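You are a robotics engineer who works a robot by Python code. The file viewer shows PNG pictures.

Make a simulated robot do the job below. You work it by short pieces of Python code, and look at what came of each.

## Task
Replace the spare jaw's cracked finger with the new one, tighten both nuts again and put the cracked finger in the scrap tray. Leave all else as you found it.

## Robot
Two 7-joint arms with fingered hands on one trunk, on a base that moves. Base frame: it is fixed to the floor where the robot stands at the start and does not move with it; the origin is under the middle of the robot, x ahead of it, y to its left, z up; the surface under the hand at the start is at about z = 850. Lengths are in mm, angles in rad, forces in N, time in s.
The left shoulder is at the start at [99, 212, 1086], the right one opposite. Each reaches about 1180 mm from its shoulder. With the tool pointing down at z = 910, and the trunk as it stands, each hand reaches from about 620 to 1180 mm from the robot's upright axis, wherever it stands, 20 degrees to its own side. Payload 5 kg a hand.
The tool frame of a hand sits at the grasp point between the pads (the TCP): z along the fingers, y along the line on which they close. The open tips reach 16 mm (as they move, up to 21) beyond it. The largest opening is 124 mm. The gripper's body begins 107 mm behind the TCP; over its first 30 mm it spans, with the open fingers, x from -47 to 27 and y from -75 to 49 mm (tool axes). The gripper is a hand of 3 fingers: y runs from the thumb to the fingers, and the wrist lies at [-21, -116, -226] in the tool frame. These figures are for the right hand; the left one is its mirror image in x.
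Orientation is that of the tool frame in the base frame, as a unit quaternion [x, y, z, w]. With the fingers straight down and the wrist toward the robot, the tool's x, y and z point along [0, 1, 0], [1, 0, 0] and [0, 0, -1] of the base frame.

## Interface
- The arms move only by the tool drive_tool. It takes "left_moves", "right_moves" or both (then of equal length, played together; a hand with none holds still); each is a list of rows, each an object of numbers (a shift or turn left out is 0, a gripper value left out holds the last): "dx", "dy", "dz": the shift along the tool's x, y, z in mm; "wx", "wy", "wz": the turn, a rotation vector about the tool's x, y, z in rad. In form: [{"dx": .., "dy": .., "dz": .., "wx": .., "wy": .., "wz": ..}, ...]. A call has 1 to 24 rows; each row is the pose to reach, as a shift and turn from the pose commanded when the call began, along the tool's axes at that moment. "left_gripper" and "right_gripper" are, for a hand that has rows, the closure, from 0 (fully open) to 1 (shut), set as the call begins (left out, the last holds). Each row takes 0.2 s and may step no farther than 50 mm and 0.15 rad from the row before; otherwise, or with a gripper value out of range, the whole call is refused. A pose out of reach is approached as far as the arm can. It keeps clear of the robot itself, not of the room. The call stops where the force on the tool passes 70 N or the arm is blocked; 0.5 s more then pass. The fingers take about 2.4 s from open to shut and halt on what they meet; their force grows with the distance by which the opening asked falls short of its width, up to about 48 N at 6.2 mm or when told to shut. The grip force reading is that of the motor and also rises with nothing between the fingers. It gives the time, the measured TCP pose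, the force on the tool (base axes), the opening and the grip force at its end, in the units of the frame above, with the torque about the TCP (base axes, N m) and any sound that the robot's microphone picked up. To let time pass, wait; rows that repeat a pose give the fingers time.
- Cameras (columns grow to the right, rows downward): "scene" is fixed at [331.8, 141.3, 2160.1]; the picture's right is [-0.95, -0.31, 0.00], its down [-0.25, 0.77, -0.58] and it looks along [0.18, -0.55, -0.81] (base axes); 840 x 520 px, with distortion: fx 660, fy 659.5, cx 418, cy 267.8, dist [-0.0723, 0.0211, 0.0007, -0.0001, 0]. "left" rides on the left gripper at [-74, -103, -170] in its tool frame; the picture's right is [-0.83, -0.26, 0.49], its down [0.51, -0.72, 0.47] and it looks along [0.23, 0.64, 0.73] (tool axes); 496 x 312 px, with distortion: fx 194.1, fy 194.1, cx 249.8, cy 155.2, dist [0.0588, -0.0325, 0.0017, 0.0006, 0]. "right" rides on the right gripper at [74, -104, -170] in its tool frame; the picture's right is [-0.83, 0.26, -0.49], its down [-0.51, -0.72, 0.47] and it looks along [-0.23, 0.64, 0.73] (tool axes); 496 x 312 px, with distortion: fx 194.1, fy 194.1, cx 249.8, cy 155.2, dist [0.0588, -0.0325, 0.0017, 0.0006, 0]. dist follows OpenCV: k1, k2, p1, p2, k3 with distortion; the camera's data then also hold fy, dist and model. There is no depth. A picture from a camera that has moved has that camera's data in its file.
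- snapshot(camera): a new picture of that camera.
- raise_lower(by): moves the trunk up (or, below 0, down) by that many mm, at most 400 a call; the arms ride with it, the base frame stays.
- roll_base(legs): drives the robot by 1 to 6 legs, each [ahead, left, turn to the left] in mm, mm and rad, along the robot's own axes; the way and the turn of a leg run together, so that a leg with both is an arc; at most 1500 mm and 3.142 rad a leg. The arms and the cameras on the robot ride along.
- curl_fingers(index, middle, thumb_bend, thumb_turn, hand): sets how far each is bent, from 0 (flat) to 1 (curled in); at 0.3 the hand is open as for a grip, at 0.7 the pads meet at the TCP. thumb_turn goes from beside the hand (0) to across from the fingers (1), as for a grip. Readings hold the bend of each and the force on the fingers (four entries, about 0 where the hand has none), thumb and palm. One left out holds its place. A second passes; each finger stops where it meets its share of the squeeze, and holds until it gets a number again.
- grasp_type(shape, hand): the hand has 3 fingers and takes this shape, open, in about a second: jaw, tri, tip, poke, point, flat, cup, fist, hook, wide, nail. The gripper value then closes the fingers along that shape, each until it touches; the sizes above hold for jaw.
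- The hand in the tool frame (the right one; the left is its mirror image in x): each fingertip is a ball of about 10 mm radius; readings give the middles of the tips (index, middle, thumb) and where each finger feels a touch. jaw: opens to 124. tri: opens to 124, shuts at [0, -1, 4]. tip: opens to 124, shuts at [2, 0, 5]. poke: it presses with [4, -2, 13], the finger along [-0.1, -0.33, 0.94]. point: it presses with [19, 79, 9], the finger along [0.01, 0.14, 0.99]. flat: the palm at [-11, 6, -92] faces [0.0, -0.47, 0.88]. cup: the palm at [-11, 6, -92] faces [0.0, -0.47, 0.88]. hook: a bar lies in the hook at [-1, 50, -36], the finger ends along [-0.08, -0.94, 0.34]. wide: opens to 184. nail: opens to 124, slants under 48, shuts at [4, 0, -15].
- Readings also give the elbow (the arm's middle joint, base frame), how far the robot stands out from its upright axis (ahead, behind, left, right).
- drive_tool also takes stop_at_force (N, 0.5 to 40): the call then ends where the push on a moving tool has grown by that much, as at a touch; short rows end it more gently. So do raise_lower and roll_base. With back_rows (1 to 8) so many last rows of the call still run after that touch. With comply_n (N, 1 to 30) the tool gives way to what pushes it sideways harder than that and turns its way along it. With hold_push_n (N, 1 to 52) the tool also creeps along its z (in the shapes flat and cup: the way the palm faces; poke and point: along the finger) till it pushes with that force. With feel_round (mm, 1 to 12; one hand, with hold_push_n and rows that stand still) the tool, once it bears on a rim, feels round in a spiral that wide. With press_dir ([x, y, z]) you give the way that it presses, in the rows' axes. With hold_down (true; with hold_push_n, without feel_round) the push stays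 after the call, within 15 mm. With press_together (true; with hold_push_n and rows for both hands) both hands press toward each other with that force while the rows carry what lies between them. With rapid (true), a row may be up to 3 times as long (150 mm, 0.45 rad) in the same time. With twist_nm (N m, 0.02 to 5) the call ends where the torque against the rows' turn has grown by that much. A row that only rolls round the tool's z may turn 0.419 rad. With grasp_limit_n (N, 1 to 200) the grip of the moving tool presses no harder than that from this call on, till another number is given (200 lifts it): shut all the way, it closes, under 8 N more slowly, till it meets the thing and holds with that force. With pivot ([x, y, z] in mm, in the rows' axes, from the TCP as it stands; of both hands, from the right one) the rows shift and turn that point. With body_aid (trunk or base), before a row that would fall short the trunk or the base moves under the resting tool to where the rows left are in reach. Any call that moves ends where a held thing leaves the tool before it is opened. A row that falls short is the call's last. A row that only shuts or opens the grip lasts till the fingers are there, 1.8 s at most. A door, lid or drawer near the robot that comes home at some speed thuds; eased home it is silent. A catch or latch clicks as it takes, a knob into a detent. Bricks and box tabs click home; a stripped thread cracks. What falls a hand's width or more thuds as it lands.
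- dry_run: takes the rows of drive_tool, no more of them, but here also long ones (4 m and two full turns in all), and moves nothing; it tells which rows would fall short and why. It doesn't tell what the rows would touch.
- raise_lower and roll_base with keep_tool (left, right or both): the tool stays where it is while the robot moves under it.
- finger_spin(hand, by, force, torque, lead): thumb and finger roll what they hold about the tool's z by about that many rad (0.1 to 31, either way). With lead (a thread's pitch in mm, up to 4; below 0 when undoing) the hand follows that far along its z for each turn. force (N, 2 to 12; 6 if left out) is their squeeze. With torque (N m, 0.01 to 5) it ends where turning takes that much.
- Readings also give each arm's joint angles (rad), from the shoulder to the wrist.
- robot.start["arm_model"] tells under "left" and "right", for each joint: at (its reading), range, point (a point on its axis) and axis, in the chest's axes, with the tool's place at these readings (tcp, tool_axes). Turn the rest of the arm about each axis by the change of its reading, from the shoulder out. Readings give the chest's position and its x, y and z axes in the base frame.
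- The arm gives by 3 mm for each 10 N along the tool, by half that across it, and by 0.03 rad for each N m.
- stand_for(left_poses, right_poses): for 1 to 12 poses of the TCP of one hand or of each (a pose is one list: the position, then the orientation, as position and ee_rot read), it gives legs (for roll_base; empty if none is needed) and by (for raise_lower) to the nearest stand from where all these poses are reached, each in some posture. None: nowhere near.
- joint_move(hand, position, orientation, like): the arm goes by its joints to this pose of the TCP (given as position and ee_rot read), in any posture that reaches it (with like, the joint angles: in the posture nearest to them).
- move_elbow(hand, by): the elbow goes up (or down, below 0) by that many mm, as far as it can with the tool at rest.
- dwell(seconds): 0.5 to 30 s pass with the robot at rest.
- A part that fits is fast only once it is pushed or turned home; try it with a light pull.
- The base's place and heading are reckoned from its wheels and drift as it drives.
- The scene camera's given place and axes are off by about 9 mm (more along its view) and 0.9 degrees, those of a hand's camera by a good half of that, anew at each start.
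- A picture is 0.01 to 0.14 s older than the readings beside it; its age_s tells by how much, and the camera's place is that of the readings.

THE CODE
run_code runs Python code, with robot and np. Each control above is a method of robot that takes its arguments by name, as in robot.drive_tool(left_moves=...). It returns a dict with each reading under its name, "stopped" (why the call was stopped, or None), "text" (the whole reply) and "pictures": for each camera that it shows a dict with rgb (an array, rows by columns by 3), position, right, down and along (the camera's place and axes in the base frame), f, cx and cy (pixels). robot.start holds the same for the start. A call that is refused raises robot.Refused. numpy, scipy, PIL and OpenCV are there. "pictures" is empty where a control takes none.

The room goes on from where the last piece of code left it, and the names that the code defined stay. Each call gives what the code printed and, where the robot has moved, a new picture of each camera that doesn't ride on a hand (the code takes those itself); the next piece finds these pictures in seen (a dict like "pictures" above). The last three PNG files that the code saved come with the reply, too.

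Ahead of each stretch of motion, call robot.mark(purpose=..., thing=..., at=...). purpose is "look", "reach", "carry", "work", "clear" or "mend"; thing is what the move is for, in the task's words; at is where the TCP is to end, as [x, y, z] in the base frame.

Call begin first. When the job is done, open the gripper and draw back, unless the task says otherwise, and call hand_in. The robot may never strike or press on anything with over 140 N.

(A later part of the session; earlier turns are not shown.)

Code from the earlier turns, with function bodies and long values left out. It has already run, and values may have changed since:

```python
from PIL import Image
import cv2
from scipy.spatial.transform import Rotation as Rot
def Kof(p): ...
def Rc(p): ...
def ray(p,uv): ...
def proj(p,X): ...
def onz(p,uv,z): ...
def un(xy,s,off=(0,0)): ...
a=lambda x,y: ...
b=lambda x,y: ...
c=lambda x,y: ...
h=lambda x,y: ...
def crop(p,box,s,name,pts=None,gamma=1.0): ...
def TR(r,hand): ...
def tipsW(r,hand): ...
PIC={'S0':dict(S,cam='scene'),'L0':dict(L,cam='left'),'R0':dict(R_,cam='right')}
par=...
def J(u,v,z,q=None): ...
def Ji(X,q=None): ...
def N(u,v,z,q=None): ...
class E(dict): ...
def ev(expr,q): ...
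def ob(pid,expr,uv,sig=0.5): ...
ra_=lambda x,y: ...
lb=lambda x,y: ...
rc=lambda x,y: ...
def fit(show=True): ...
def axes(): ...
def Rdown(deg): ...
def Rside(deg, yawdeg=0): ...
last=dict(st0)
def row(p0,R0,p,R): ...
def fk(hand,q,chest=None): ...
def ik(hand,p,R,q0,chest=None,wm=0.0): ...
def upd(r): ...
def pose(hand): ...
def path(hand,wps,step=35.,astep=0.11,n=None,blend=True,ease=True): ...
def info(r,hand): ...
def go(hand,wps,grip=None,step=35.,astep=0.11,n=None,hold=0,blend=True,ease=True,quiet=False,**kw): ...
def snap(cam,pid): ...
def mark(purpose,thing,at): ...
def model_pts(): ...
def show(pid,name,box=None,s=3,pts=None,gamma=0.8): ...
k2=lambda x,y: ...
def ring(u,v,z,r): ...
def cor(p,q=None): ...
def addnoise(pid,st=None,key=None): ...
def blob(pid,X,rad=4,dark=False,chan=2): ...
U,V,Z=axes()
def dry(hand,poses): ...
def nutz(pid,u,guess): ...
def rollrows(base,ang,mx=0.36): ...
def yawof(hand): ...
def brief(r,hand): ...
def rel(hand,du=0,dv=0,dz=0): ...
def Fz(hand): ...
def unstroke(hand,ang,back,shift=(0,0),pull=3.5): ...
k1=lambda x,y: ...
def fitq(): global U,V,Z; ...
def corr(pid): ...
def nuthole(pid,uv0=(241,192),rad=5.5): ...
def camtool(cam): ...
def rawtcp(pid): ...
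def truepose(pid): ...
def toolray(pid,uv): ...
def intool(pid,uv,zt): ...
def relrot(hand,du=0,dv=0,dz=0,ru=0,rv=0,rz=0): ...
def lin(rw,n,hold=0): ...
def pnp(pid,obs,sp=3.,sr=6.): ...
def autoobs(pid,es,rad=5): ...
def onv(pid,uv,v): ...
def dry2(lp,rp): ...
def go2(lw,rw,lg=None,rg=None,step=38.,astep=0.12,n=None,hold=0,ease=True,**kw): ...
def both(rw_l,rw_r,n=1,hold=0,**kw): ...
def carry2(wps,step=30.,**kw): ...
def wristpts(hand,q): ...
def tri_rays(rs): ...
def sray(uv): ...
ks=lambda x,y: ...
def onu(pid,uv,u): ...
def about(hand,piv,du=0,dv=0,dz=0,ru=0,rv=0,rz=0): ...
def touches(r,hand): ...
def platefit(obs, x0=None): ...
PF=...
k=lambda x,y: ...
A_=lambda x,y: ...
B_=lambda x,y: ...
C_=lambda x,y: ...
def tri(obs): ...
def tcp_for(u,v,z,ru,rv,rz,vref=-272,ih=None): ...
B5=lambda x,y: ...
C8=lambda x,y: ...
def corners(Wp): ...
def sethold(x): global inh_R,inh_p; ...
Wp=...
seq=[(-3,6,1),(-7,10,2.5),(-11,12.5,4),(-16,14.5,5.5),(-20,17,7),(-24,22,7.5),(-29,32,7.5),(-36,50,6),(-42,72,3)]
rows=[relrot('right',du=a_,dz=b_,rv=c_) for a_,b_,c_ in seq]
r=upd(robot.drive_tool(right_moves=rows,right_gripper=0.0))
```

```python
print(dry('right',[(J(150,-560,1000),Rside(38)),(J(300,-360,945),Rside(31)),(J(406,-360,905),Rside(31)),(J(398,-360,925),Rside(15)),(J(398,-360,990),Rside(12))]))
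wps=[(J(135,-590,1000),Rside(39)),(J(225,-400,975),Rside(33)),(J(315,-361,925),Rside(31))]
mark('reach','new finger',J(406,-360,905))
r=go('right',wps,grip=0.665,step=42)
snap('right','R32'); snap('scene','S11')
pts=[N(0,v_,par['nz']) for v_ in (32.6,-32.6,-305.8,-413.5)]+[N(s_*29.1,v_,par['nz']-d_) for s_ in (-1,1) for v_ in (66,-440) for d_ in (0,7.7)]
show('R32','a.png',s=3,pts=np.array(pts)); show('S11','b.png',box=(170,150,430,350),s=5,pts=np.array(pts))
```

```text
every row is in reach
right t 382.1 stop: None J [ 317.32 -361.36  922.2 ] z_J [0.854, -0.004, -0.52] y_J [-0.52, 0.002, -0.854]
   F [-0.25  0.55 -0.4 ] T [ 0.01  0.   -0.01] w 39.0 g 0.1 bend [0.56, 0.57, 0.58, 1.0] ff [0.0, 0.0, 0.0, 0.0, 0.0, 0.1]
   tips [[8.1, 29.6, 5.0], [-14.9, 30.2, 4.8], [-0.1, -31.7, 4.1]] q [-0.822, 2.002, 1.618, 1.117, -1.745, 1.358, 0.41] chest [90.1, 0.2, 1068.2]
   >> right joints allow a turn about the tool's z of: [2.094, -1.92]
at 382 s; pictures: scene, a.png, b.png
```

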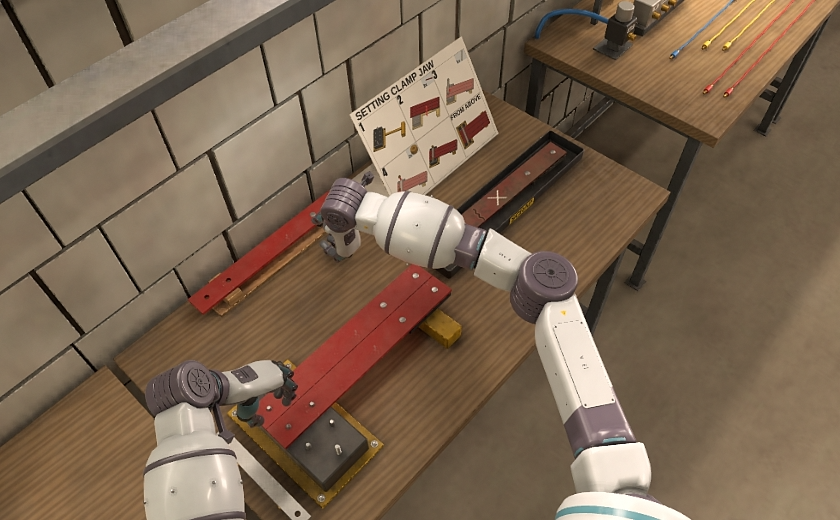

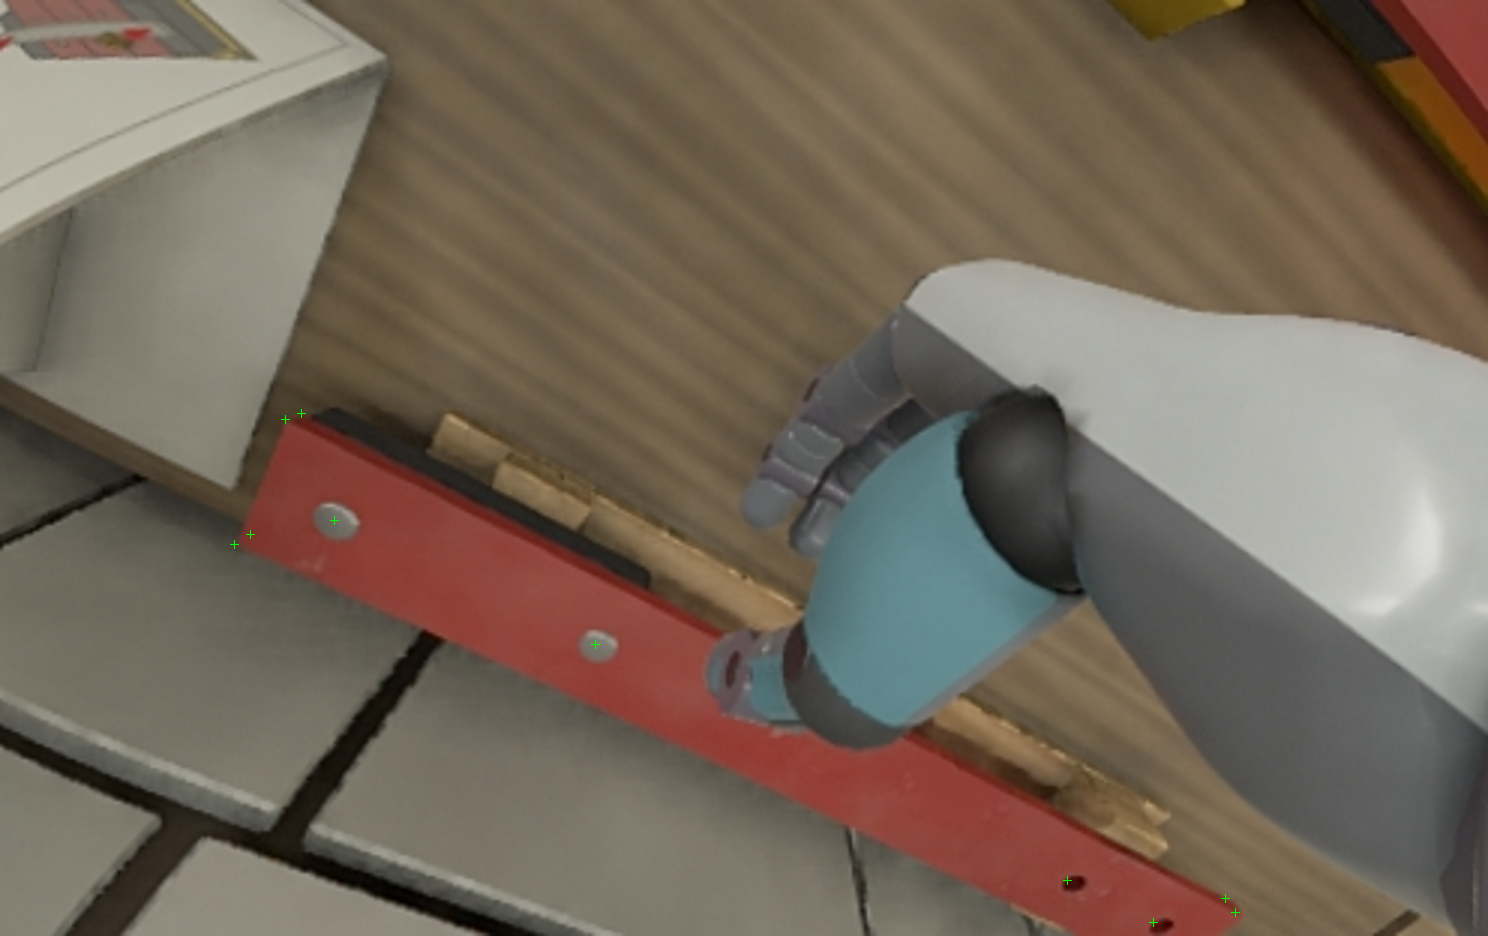

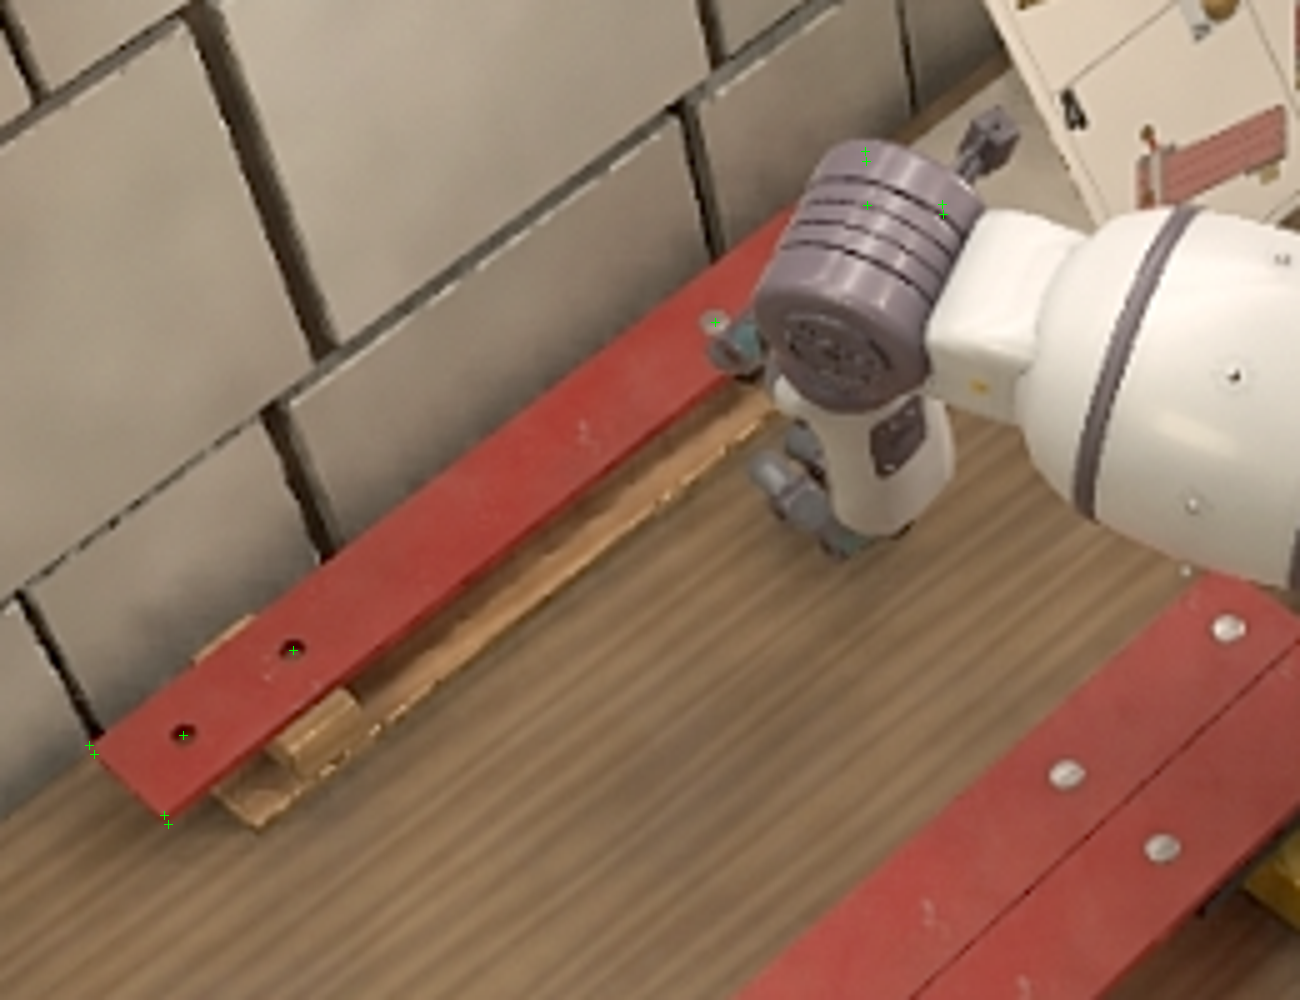

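```python
show('R32','a.png',box=(90,120,280,230),s=7,gamma=0.7)
show('R32','b.png',box=(300,220,420,312),s=10,gamma=0.7)
show('S11','c.png',box=(200,275,260,325),s=18,gamma=0.7)
```

```text
at 382 s; pictures: a.png, b.png, c.png
```

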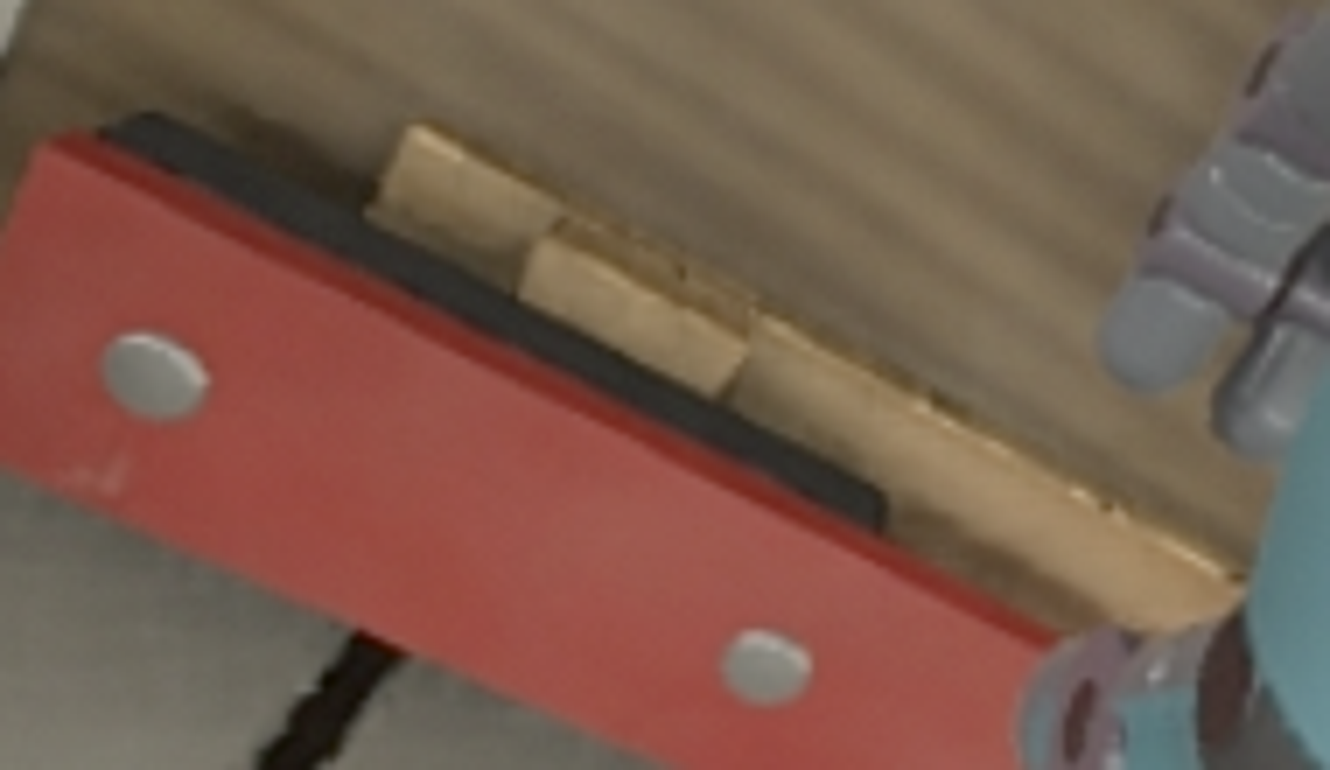

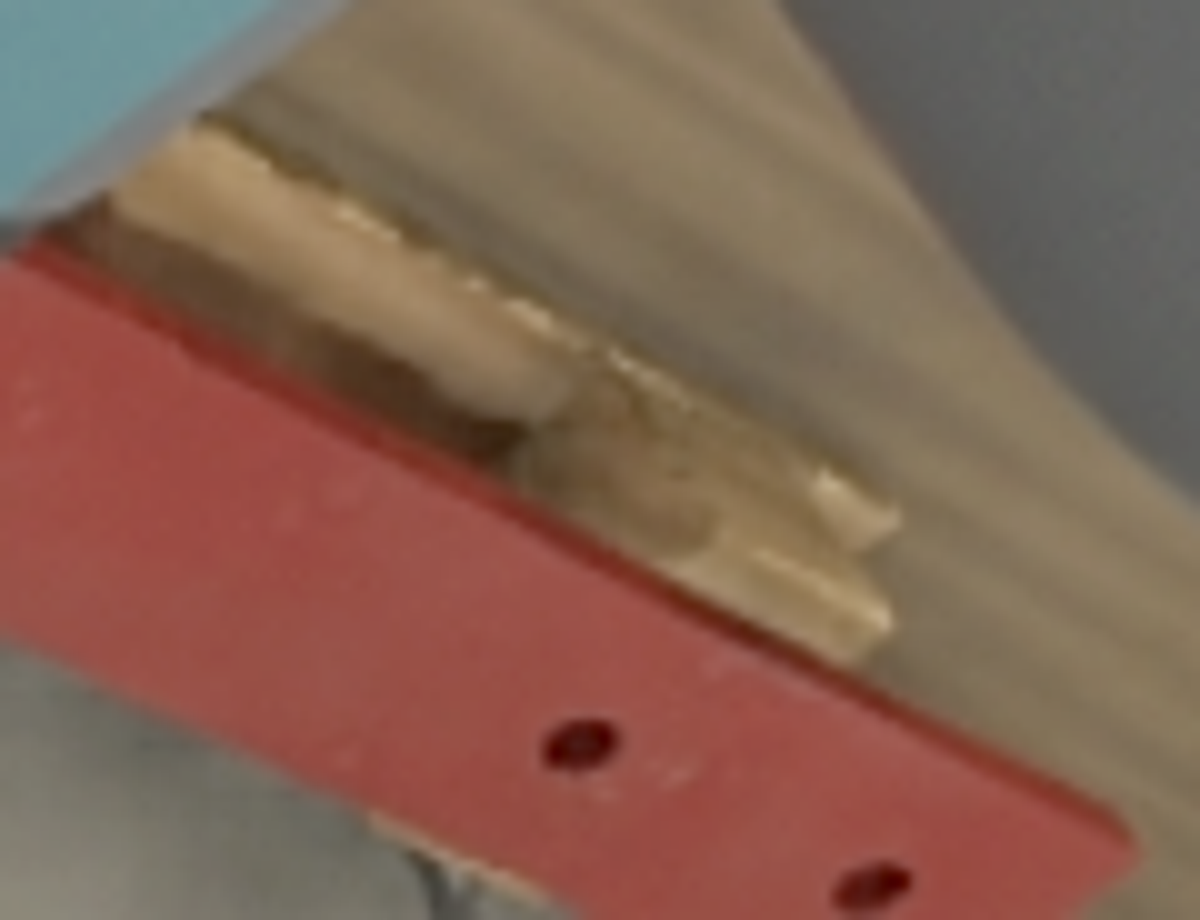

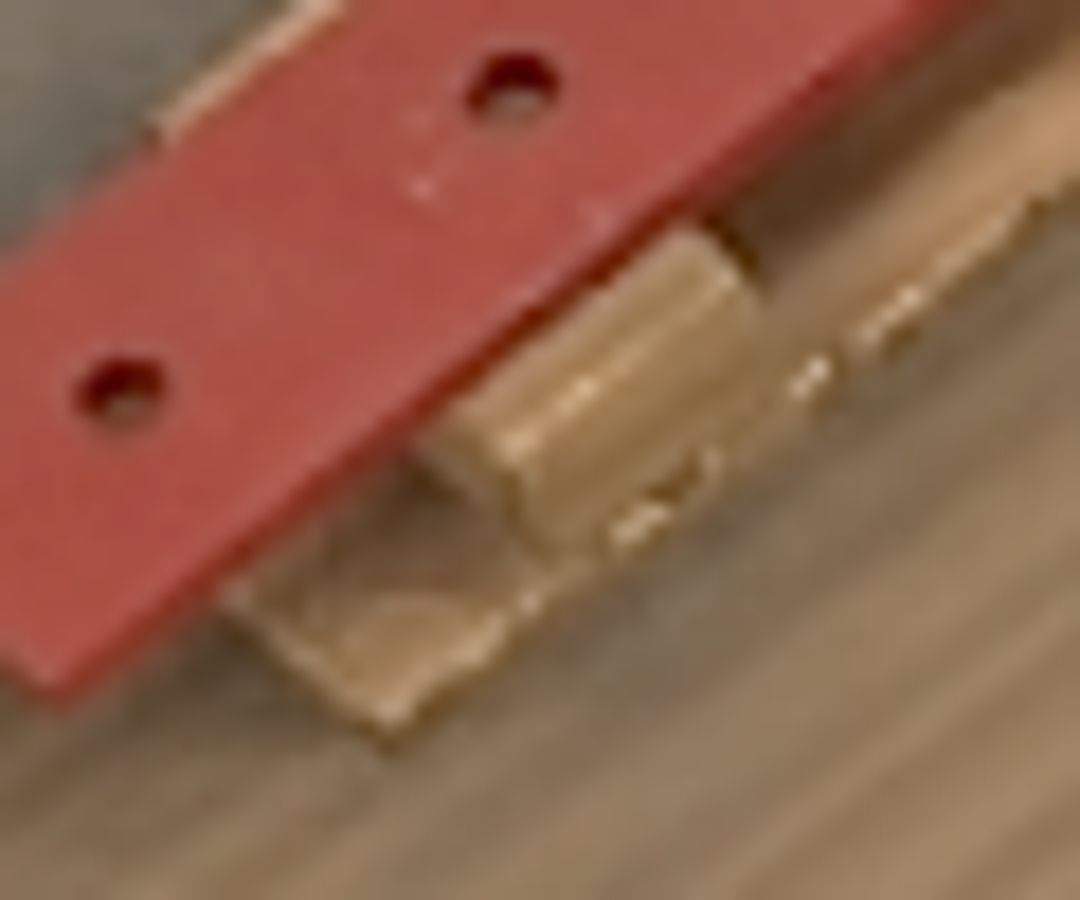

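```python
a7=lambda x,y:un((x,y),7,(90,120)); b10=lambda x,y:un((x,y),10,(300,220)); c18=lambda x,y:un((x,y),18,(200,275))
nz=par['nz']
obs=[(N(0,32.56,nz),b10(872,887)),(N(0,-32.56,nz),b10(581,745)),(N(0,par['ra'],nz+0.8),a7(766,668)),(N(0,par['rb'],nz+0.8),a7(156,376)),(N(-29.1,-440.2,nz),a7(42,146)),(N(-29.1,65.9,nz),b10(1143,856))]
pnp('R32',obs,1.5,3); print('corr',(corr('R32')@np.c_[U,V,Z]).round(1))
Rr=cor(PIC['R32']); S=cor(PIC['S11'])
for nm,s_,r_ in [('board top corner',c18(392,728),b10(902,518)),('block top corner',c18(505,462),b10(895,618))]:
    X,res=tri([(S,s_),(Rr,r_)]); print(nm,Ji(X),res)
for z in (854,856,858):
    print(z,'board near top edge',[Ji(onz(Rr,uv,z)).round(1).tolist() for uv in (a7(415,125),a7(1235,580),b10(200,125),b10(902,518))],'scene',Ji(onz(S,c18(392,728),z)).round(1))
print('foot',[Ji(onz(Rr,uv,850)).round(1).tolist() for uv in (a7(1245,570),b10(205,112))],Ji(onz(S,c18(392,752),850)).round(1))
for uu in (366.3,368,370):
    print(uu,'pad bottom corners',Ji(onu(Rr,a7(883,490),uu)).round(1),Ji(onu(Rr,a7(155,110),uu)).round(1),'plate bottom edge',Ji(onu(Rr,a7(883,535),uu)).round(1),'top edge',Ji(onu(Rr,a7(870,562),uu)).round(1))
for pid in ('L24','L25','L26','L29','L30'):
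    st=PIC[pid]['st']; R_=Rot.from_quat(st['right_ee_rot']).as_matrix(); print(pid,Ji(np.array(st['right_position'])).round(1),'theta',np.degrees(np.arcsin(-R_[2,2])).round(1),[Ji(t).round(1).tolist() for t in tipsW(st,'right')],np.array(st['right_ft_force']).round(1))
```

```text
R32 pnp [ 0.39 -1.4  -1.04 -3.94  1.16 -2.86] res 0.67
corr [-0.2 -1.5 -1.3]
board top corner [354.42 -55.69 859.72] [array([-0.1, -0.1]), array([ 0. , -0.2])]
block top corner [355.36 -84.92 888.41] [array([0.1, 0.1]), array([-0. ,  0.1])]
854 board near top edge [[356.9, -495.8, 854.0], [358.2, -312.0, 854.0], [357.8, -207.8, 854.0], [357.8, -46.3, 854.0]] scene [358.1 -56.9 854. ]
856 board near top edge [[355.9, -495.3, 856.0], [357.1, -313.0, 856.0], [356.7, -209.6, 856.0], [356.7, -49.5, 856.0]] scene [356.7 -56.5 856. ]
858 board near top edge [[354.8, -494.7, 858.0], [356.0, -314.0, 858.0], [355.6, -211.5, 858.0], [355.7, -52.7, 858.0]] scene [355.3 -56.1 858. ]
foot [[357.1, -309.7, 850.0], [357.4, -205.1, 850.0]] [357.9 -55.5 850. ]
Traceback (most recent call last):
  File "code92", line 13, in <module>
    print(uu,'pad bottom corners',Ji(onu(Rr,a7(883,490),uu)).round(1),Ji(onu(Rr,a7(155,110),uu)).round(1),'plate bottom edge',Ji(onu(Rr,a7(883,535),uu)).round(1),'top edge',Ji(onu(Rr,a7(870,562),uu)).round(1))
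                                     ~~~^^^^^^^^^^^^^^^^^^^
  File "code61", line 16, in onu
    o,d=ray(cor(PIC[pid]),uv); o=Ji(o); d=np.array([d@U,d@V,d[2]]); return o+d*(u-o[0])/d[0]
                ~~~^^^^^
TypeError: unhashable type: 'dict'
at 382 s; pictures: none, as the robot has not moved
```

```python
for uu in (366.3,368,370):
    print(uu,'pad bottom corners',onu('R32',a7(883,490),uu).round(1),onu('R32',a7(155,110),uu).round(1),'plate bottom edge',onu('R32',a7(883,535),uu).round(1),'top edge',onu('R32',a7(870,562),uu).round(1))
for pid in ('L24','L25','L26','L27','L29','L30'):
    st=PIC[pid]['st']; R_=Rot.from_quat(st['right_ee_rot']).as_matrix(); print(pid,Ji(np.array(st['right_position'])).round(1),'theta',np.degrees(np.arcsin(-R_[2,2])).round(1),[Ji(t).round(1).tolist() for t in tipsW(st,'right')],np.array(st['right_ft_force']).round(1))
print([Ji(t).round(1).tolist() for t in tipsW(last,'right')])
```

```text
366.3 pad bottom corners [ 366.3 -390.3  874.6] [ 366.3 -526.2  874.3] plate bottom edge [ 366.3 -388.1  887.7] top edge [ 366.3 -389.2  896.7]
368 pad bottom corners [ 368.  -389.7  871.9] [ 368.  -527.3  871.6] plate bottom edge [ 368.  -387.6  885.1] top edge [ 368.  -388.7  894.2]
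370 pad bottom corners [ 370.  -389.1  868.7] [ 370.  -528.6  868.4] plate bottom edge [ 370.  -386.9  882.1] top edge [ 370.  -388.1  891.3]
L24 [-108.6 -207.3  925.4] theta 26.7 [[-117.3, -216.3, 896.4], [-117.8, -191.0, 895.1], [-94.8, -208.7, 944.1]] [ 0.4 -0.4 -0.2]
L25 [ -50.4 -208.9  932.5] theta 26.0 [[-59.1, -218.7, 897.1], [-55.2, -193.1, 902.1], [-65.9, -217.0, 926.0]] [-0.2 -0.4  4.8]
L26 [ -50.7 -209.4  939.4] theta 21.2 [[-56.0, -217.8, 904.3], [-52.6, -193.6, 905.6], [-71.1, -217.5, 928.5]] [ -2.4   0.7 -12.3]
L27 [ -52.9 -207.   957.5] theta 21.2 [[-60.8, -217.3, 921.0], [-54.5, -193.1, 924.4], [-73.5, -216.7, 945.7]] [ -0.5  -1.6 -14.4]
L29 [ -54.9 -195.2  944.1] theta 20.3 [[-65.1, -204.2, 903.1], [-64.6, -181.5, 902.7], [-44.8, -193.9, 960.8]] [-0.1 -0.2  0.5]
L30 [ -59.3 -262.6  947.1] theta 12.2 [[-56.9, -271.7, 910.8], [-55.0, -245.1, 912.1], [-73.0, -268.4, 934.5]] [  0.    1.  -19.8]
[[306.2, -369.4, 894.3], [305.8, -346.4, 893.9], [337.3, -361.3, 947.1]]
at 382 s; pictures: none, as the robot has not moved
```

```python
def gridshow(pid,name,hand='right',xx=-16,s=14,half=32):
    st=PIC[pid]['st']; p_=np.array(st[hand+'_position']); R_=Rot.from_quat(st[hand+'_ee_rot']).as_matrix(); pc=cor(PIC[pid])
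    # rectify the picture onto the tool's y-z plane at x=xx
    ys=np.arange(-10,100,0.125); zs=np.arange(-110,30,0.125)
    YY,ZZ=np.meshgrid(ys,zs,indexing='ij'); P=p_+ (R_@np.stack([np.full(YY.size,xx),YY.ravel(),ZZ.ravel()])).T
    uv=proj(pc,P).astype(np.float32).reshape(len(ys),len(zs),2)
    im=cv2.remap((255*(PIC[pid]['rgb']/255.)**0.65).astype(np.uint8),uv[...,0],uv[...,1],cv2.INTER_CUBIC)
    for y in range(0,100,10):
        for z in range(-100,30,10):
            cv2.drawMarker(im,(int((z+110)*8),int((y+10)*8)),(0,255,0) if (y%50 or z%50) else (255,255,0),cv2.MARKER_CROSS,7 if (y%50 or z%50) else 15,1)
    Image.fromarray(im).save(name); print(pid,'view dir in tool',(R_.T@(p_-pc['position'])).round(0))
gridshow('L24','a.png'); gridshow('L23','b.png')
snap('left','L33'); show('L33','c.png',s=3)
```

```text
L24 view dir in tool [350. 226.  51.]
L23 view dir in tool [430.  65. 119.]
at 382 s; pictures: a.png, b.png, c.png
```

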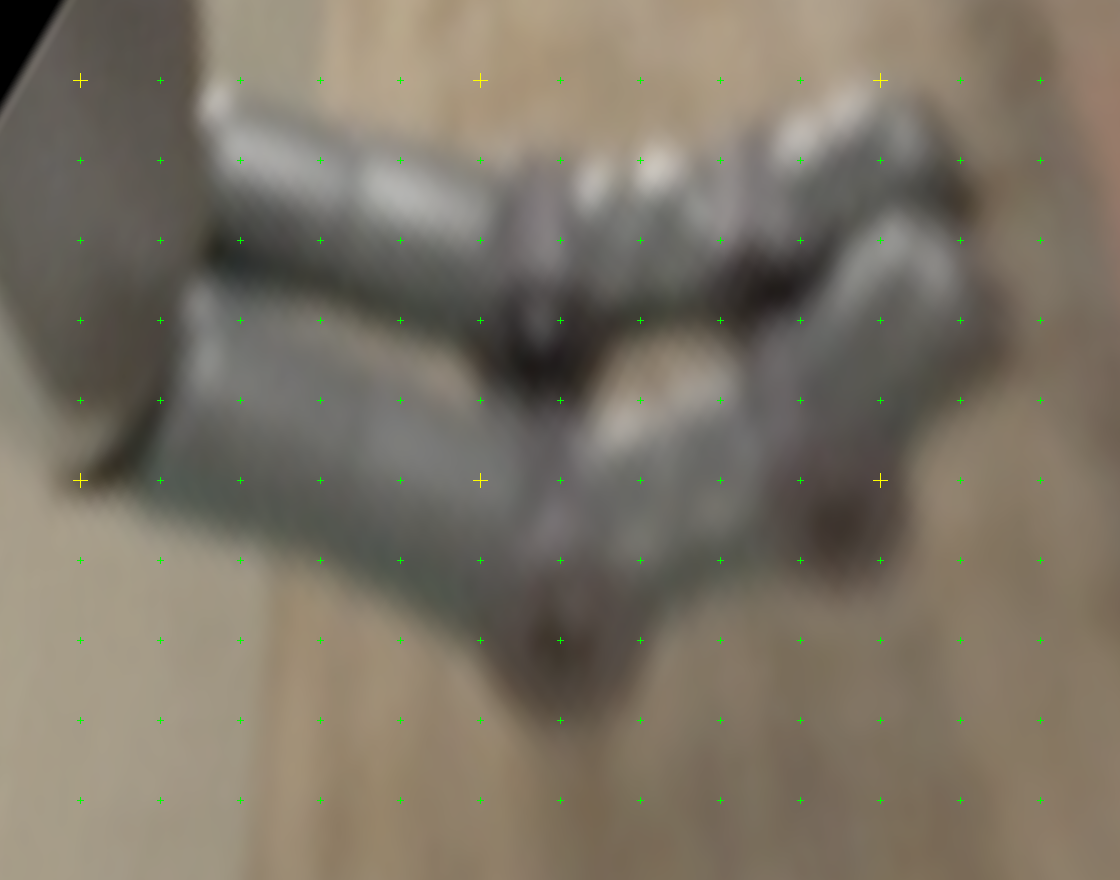

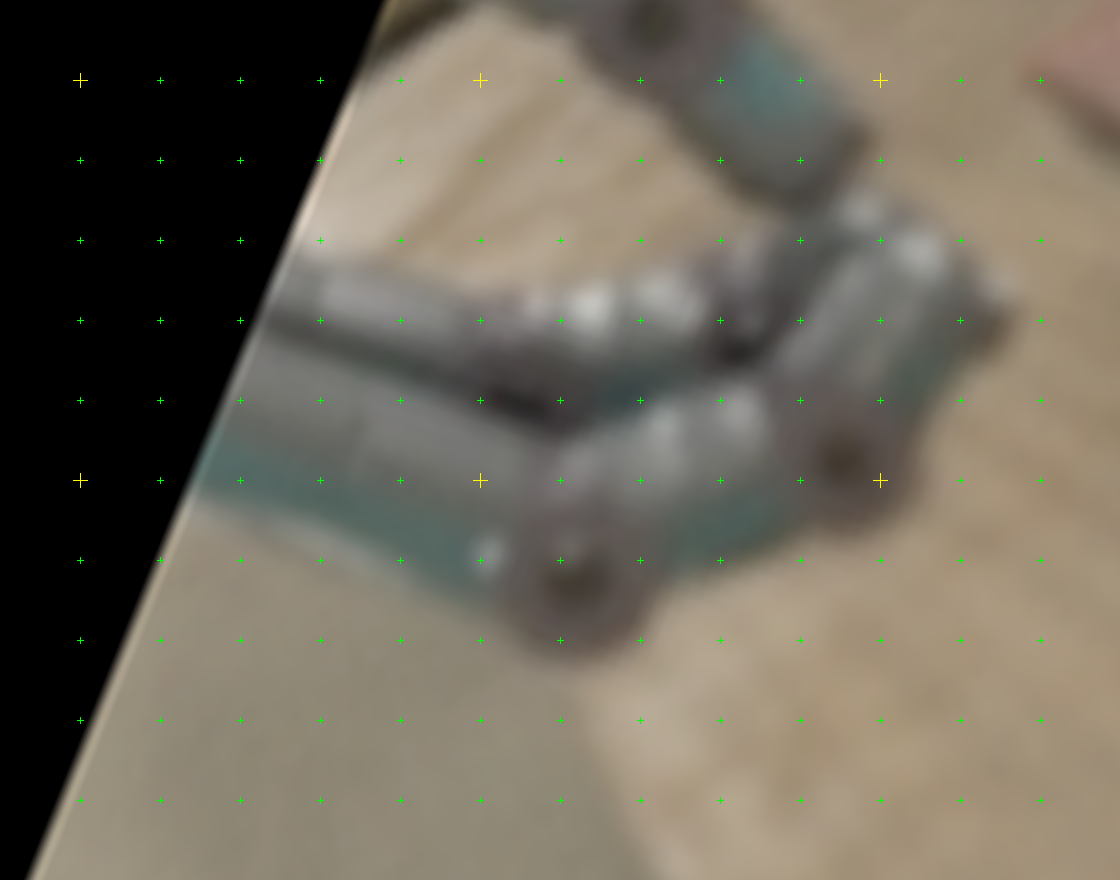

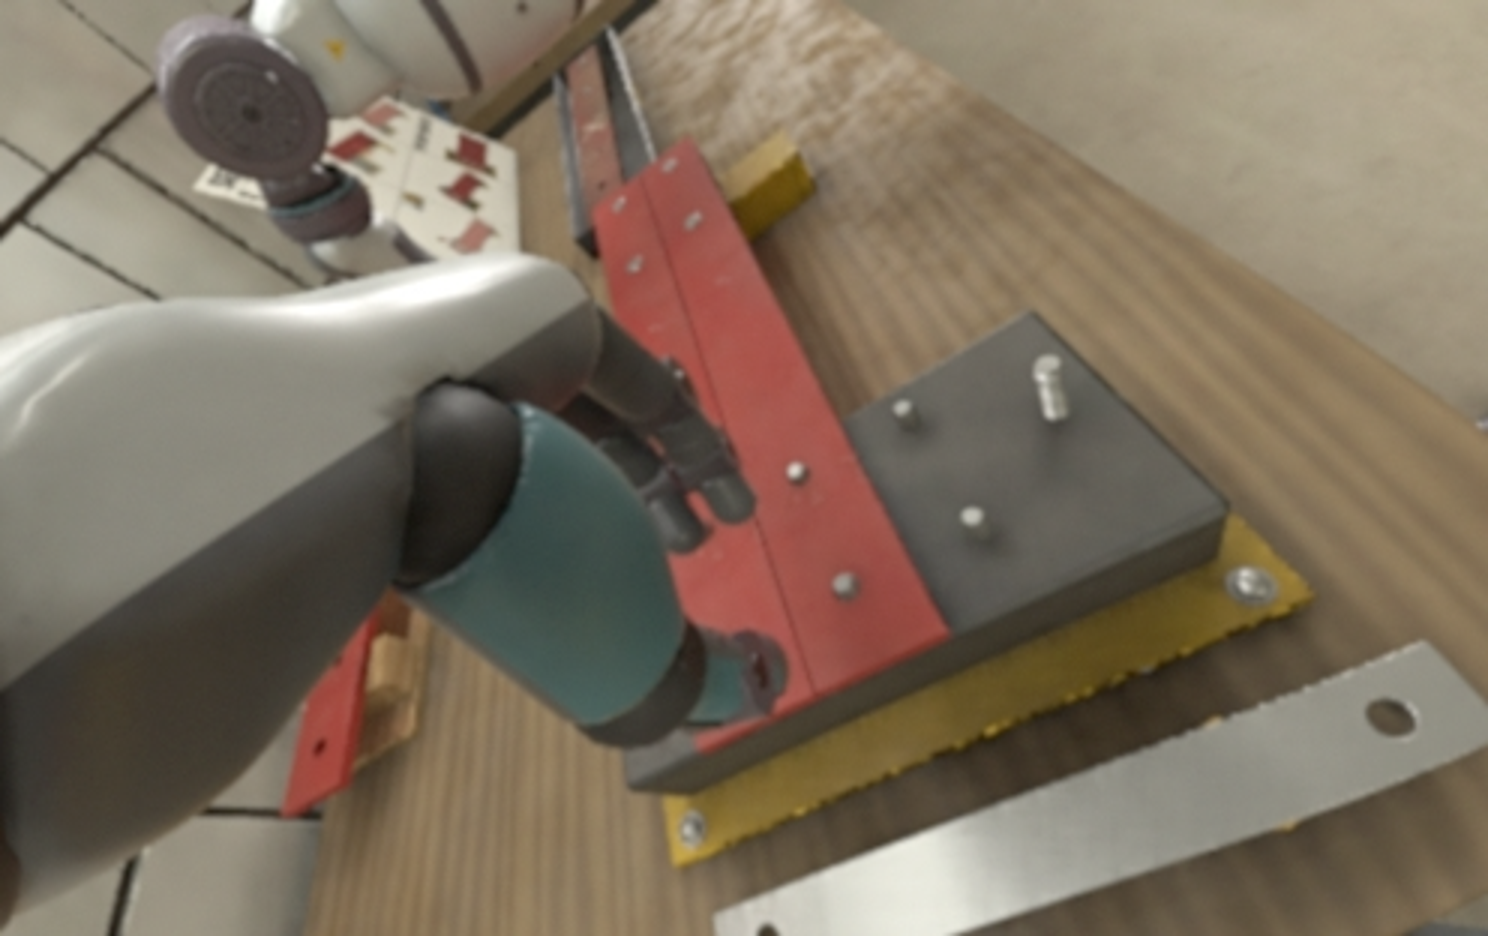

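```python
r=upd(robot.curl_fingers(index=0.505,middle=0.57,thumb_bend=0.6,hand='right')); info(r,'right')
r=go('right',[(J(343,-359.5,908.5),Rside(27.3)),(J(356,-359.5,908.2),Rside(27.3))],n=5)
print([Ji(t).round(1).tolist() for t in tipsW(last,'right')])
snap('right','R33')
show('R33','a.png',s=3,pts=np.array(pts))
```

```text
right t 383.0 stop: None J [ 316.   -360.86  923.7 ] z_J [0.854, -0.005, -0.521] y_J [-0.521, 0.001, -0.854]
   F [0.19 0.31 0.5 ] T [-0.03 -0.    0.01] w 52.7 g 0.1 bend [0.5, 0.56, 0.59, 1.0] ff [0.0, 0.1, 0.1, 0.0, 0.1, 0.0]
   tips [[8.6, 39.8, 4.4], [-14.5, 30.9, 5.0], [0.1, -26.8, 3.1]] q [-0.822, 2.002, 1.618, 1.117, -1.745, 1.358, 0.41] chest [90.0, -0.3, 1069.7]
   >> left_mean force: [0.16, -0.2, -0.07]
   >> right_mean force: [-0.01, -0.04, 0.02]
right t 384.5 stop: None J [ 355.91 -359.14  907.7 ] z_J [0.889, -0.003, -0.458] y_J [-0.458, -0.002, -0.889]
   F [ 0.67 -1.01  1.  ] T [0.01 0.03 0.02] w 52.7 g 0.1 bend [0.5, 0.56, 0.59, 1.0] ff [0.0, 0.0, 0.1, 0.0, 0.1, 0.0]
   tips [[8.6, 39.8, 4.4], [-14.5, 30.9, 5.0], [0.1, -26.8, 3.1]] q [-0.852, 2.059, 1.583, 1.005, -1.744, 1.225, 0.368] chest [87.7, 0.3, 1074.0]
   >> right joints allow a turn about the tool's z of: [2.094, -1.92]
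[[341.6, -367.8, 870.3], [346.2, -344.7, 877.9], [371.0, -359.2, 930.1]]
at 384 s; pictures: scene, a.png
```

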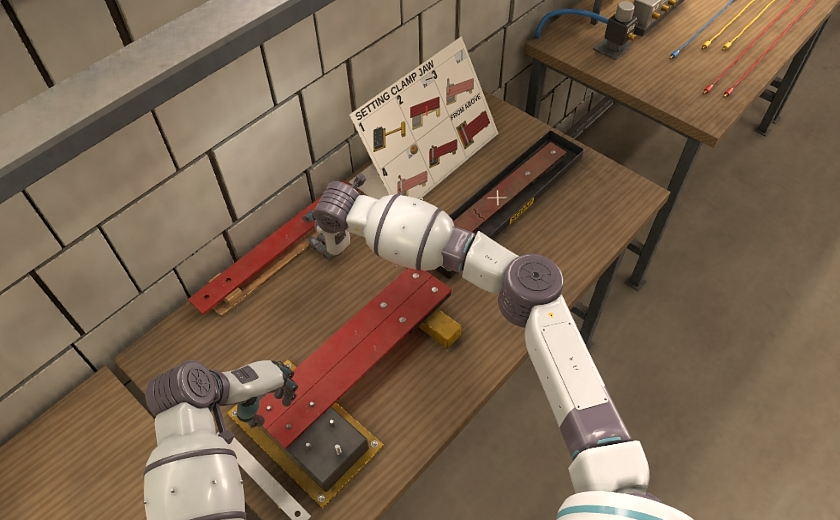

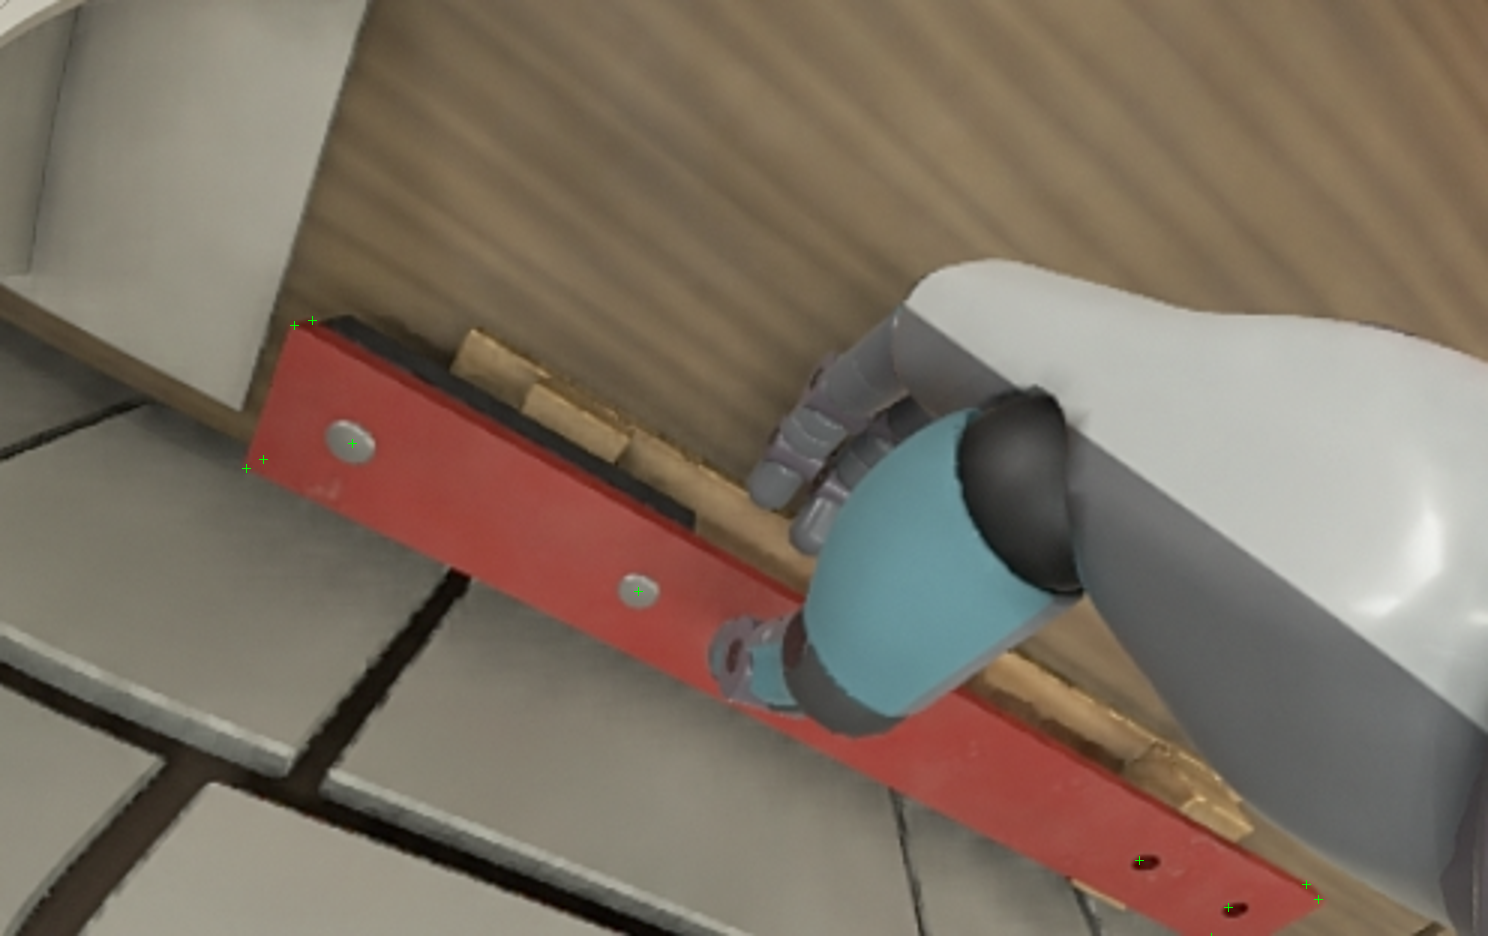

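```python
r=upd(robot.drive_tool(right_moves=lin(rel('right',53,0,0),11),stop_at_force=5)); info(r,'right')
print([Ji(t).round(1).tolist() for t in tipsW(last,'right')])
snap('right','R34')
show('R34','a.png',s=3,pts=np.array(pts))
```

```text
right t 387.0 stop: stopped in row 10 (right hand): the force on the tool changed by as much as was asked; the commanded pose now lies on the row's line, as far along as the tool got J [ 393.68 -360.23  909.6 ] z_J [0.886, 0.003, -0.464] y_J [-0.464, 0.0, -0.886]
   F [-0.79 -0.68  2.7 ] T [-0.02  0.12  0.05] w 52.7 g 1.1 bend [0.5, 0.56, 0.59, 1.0] ff [0.1, 1.8, 0.0, 0.0, 0.0, 0.0]
   tips [[8.1, 39.8, 5.1], [-14.8, 31.5, 6.4], [0.1, -26.8, 3.1]] q [-0.845, 2.18, 1.571, 0.768, -1.686, 1.211, 0.241] chest [87.3, 0.7, 1074.0]
   >> right_touch: [-, [-15.3, 57.9, -1.7], -]
   >> right joints allow a turn about the tool's z of: [2.094, -1.92]
   >> stopped in row 10 (right hand): the force on the tool changed by as much as was asked; the commanded pose now lies on the row's line, as far along as the tool got
[[379.8, -368.3, 872.0], [384.7, -345.4, 878.7], [408.9, -360.3, 931.9]]
at 387 s; pictures: scene, a.png
```

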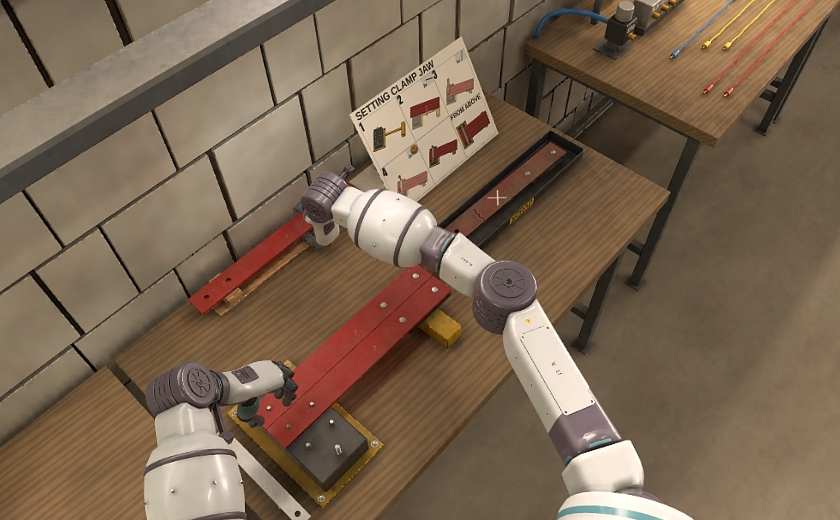

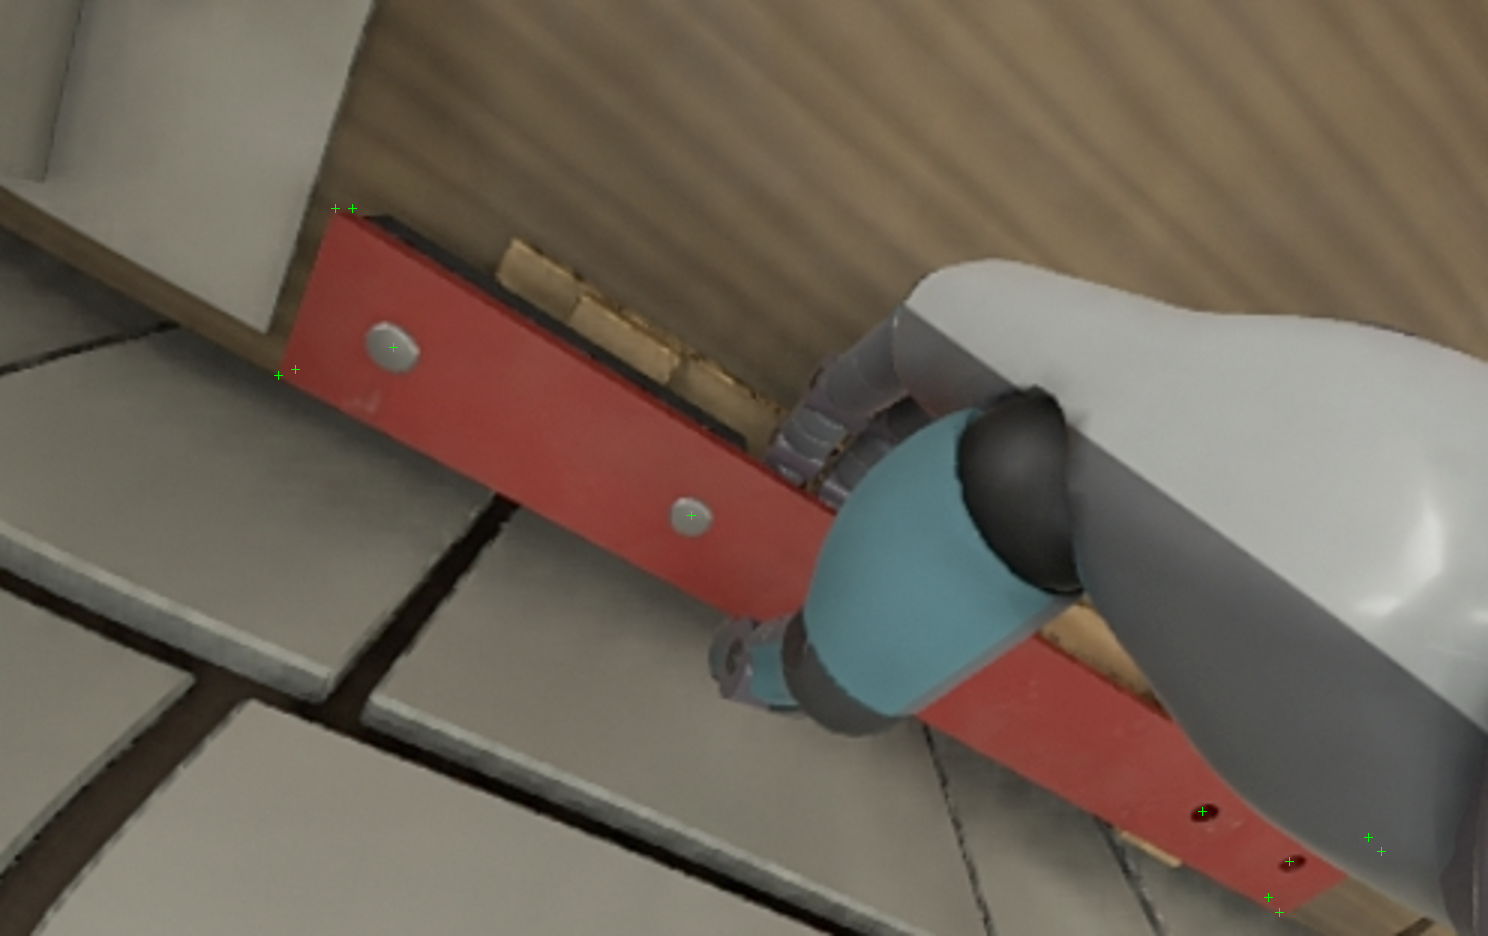

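```python
rows=[rel('right',1,0,1.2),rel('right',5,0,1.4),rel('right',10,0,1.4),rel('right',15,0,1.4)]
r=upd(robot.drive_tool(right_moves=rows,stop_at_force=7)); info(r,'right')
print([Ji(t).round(1).tolist() for t in tipsW(last,'right')])
snap('right','R35')
show('R35','a.png',s=3,pts=np.array(pts))
```

```text
right t 388.3 stop: None J [ 408.77 -359.15  910.3 ] z_J [0.892, 0.003, -0.452] y_J [-0.452, -0.001, -0.892]
   F [-0.54 -0.02  0.6 ] T [-0.04 -0.02  0.01] w 52.7 g 0.5 bend [0.5, 0.57, 0.59, 1.0] ff [0.0, 1.3, 0.1, 0.1, 0.0, 0.1]
   tips [[8.1, 39.8, 5.1], [-15.5, 29.8, 4.0], [0.1, -26.8, 3.1]] q [-0.846, 2.229, 1.569, 0.672, -1.669, 1.194, 0.192] chest [87.9, 0.3, 1074.0]
   >> right_touch: [-, [-17.4, 56.7, -3.6], -]
   >> right joints allow a turn about the tool's z of: [2.269, -2.443]
[[395.3, -367.3, 872.5], [398.8, -343.7, 881.9], [423.7, -359.2, 932.8]]
at 388 s; pictures: scene, a.png
```

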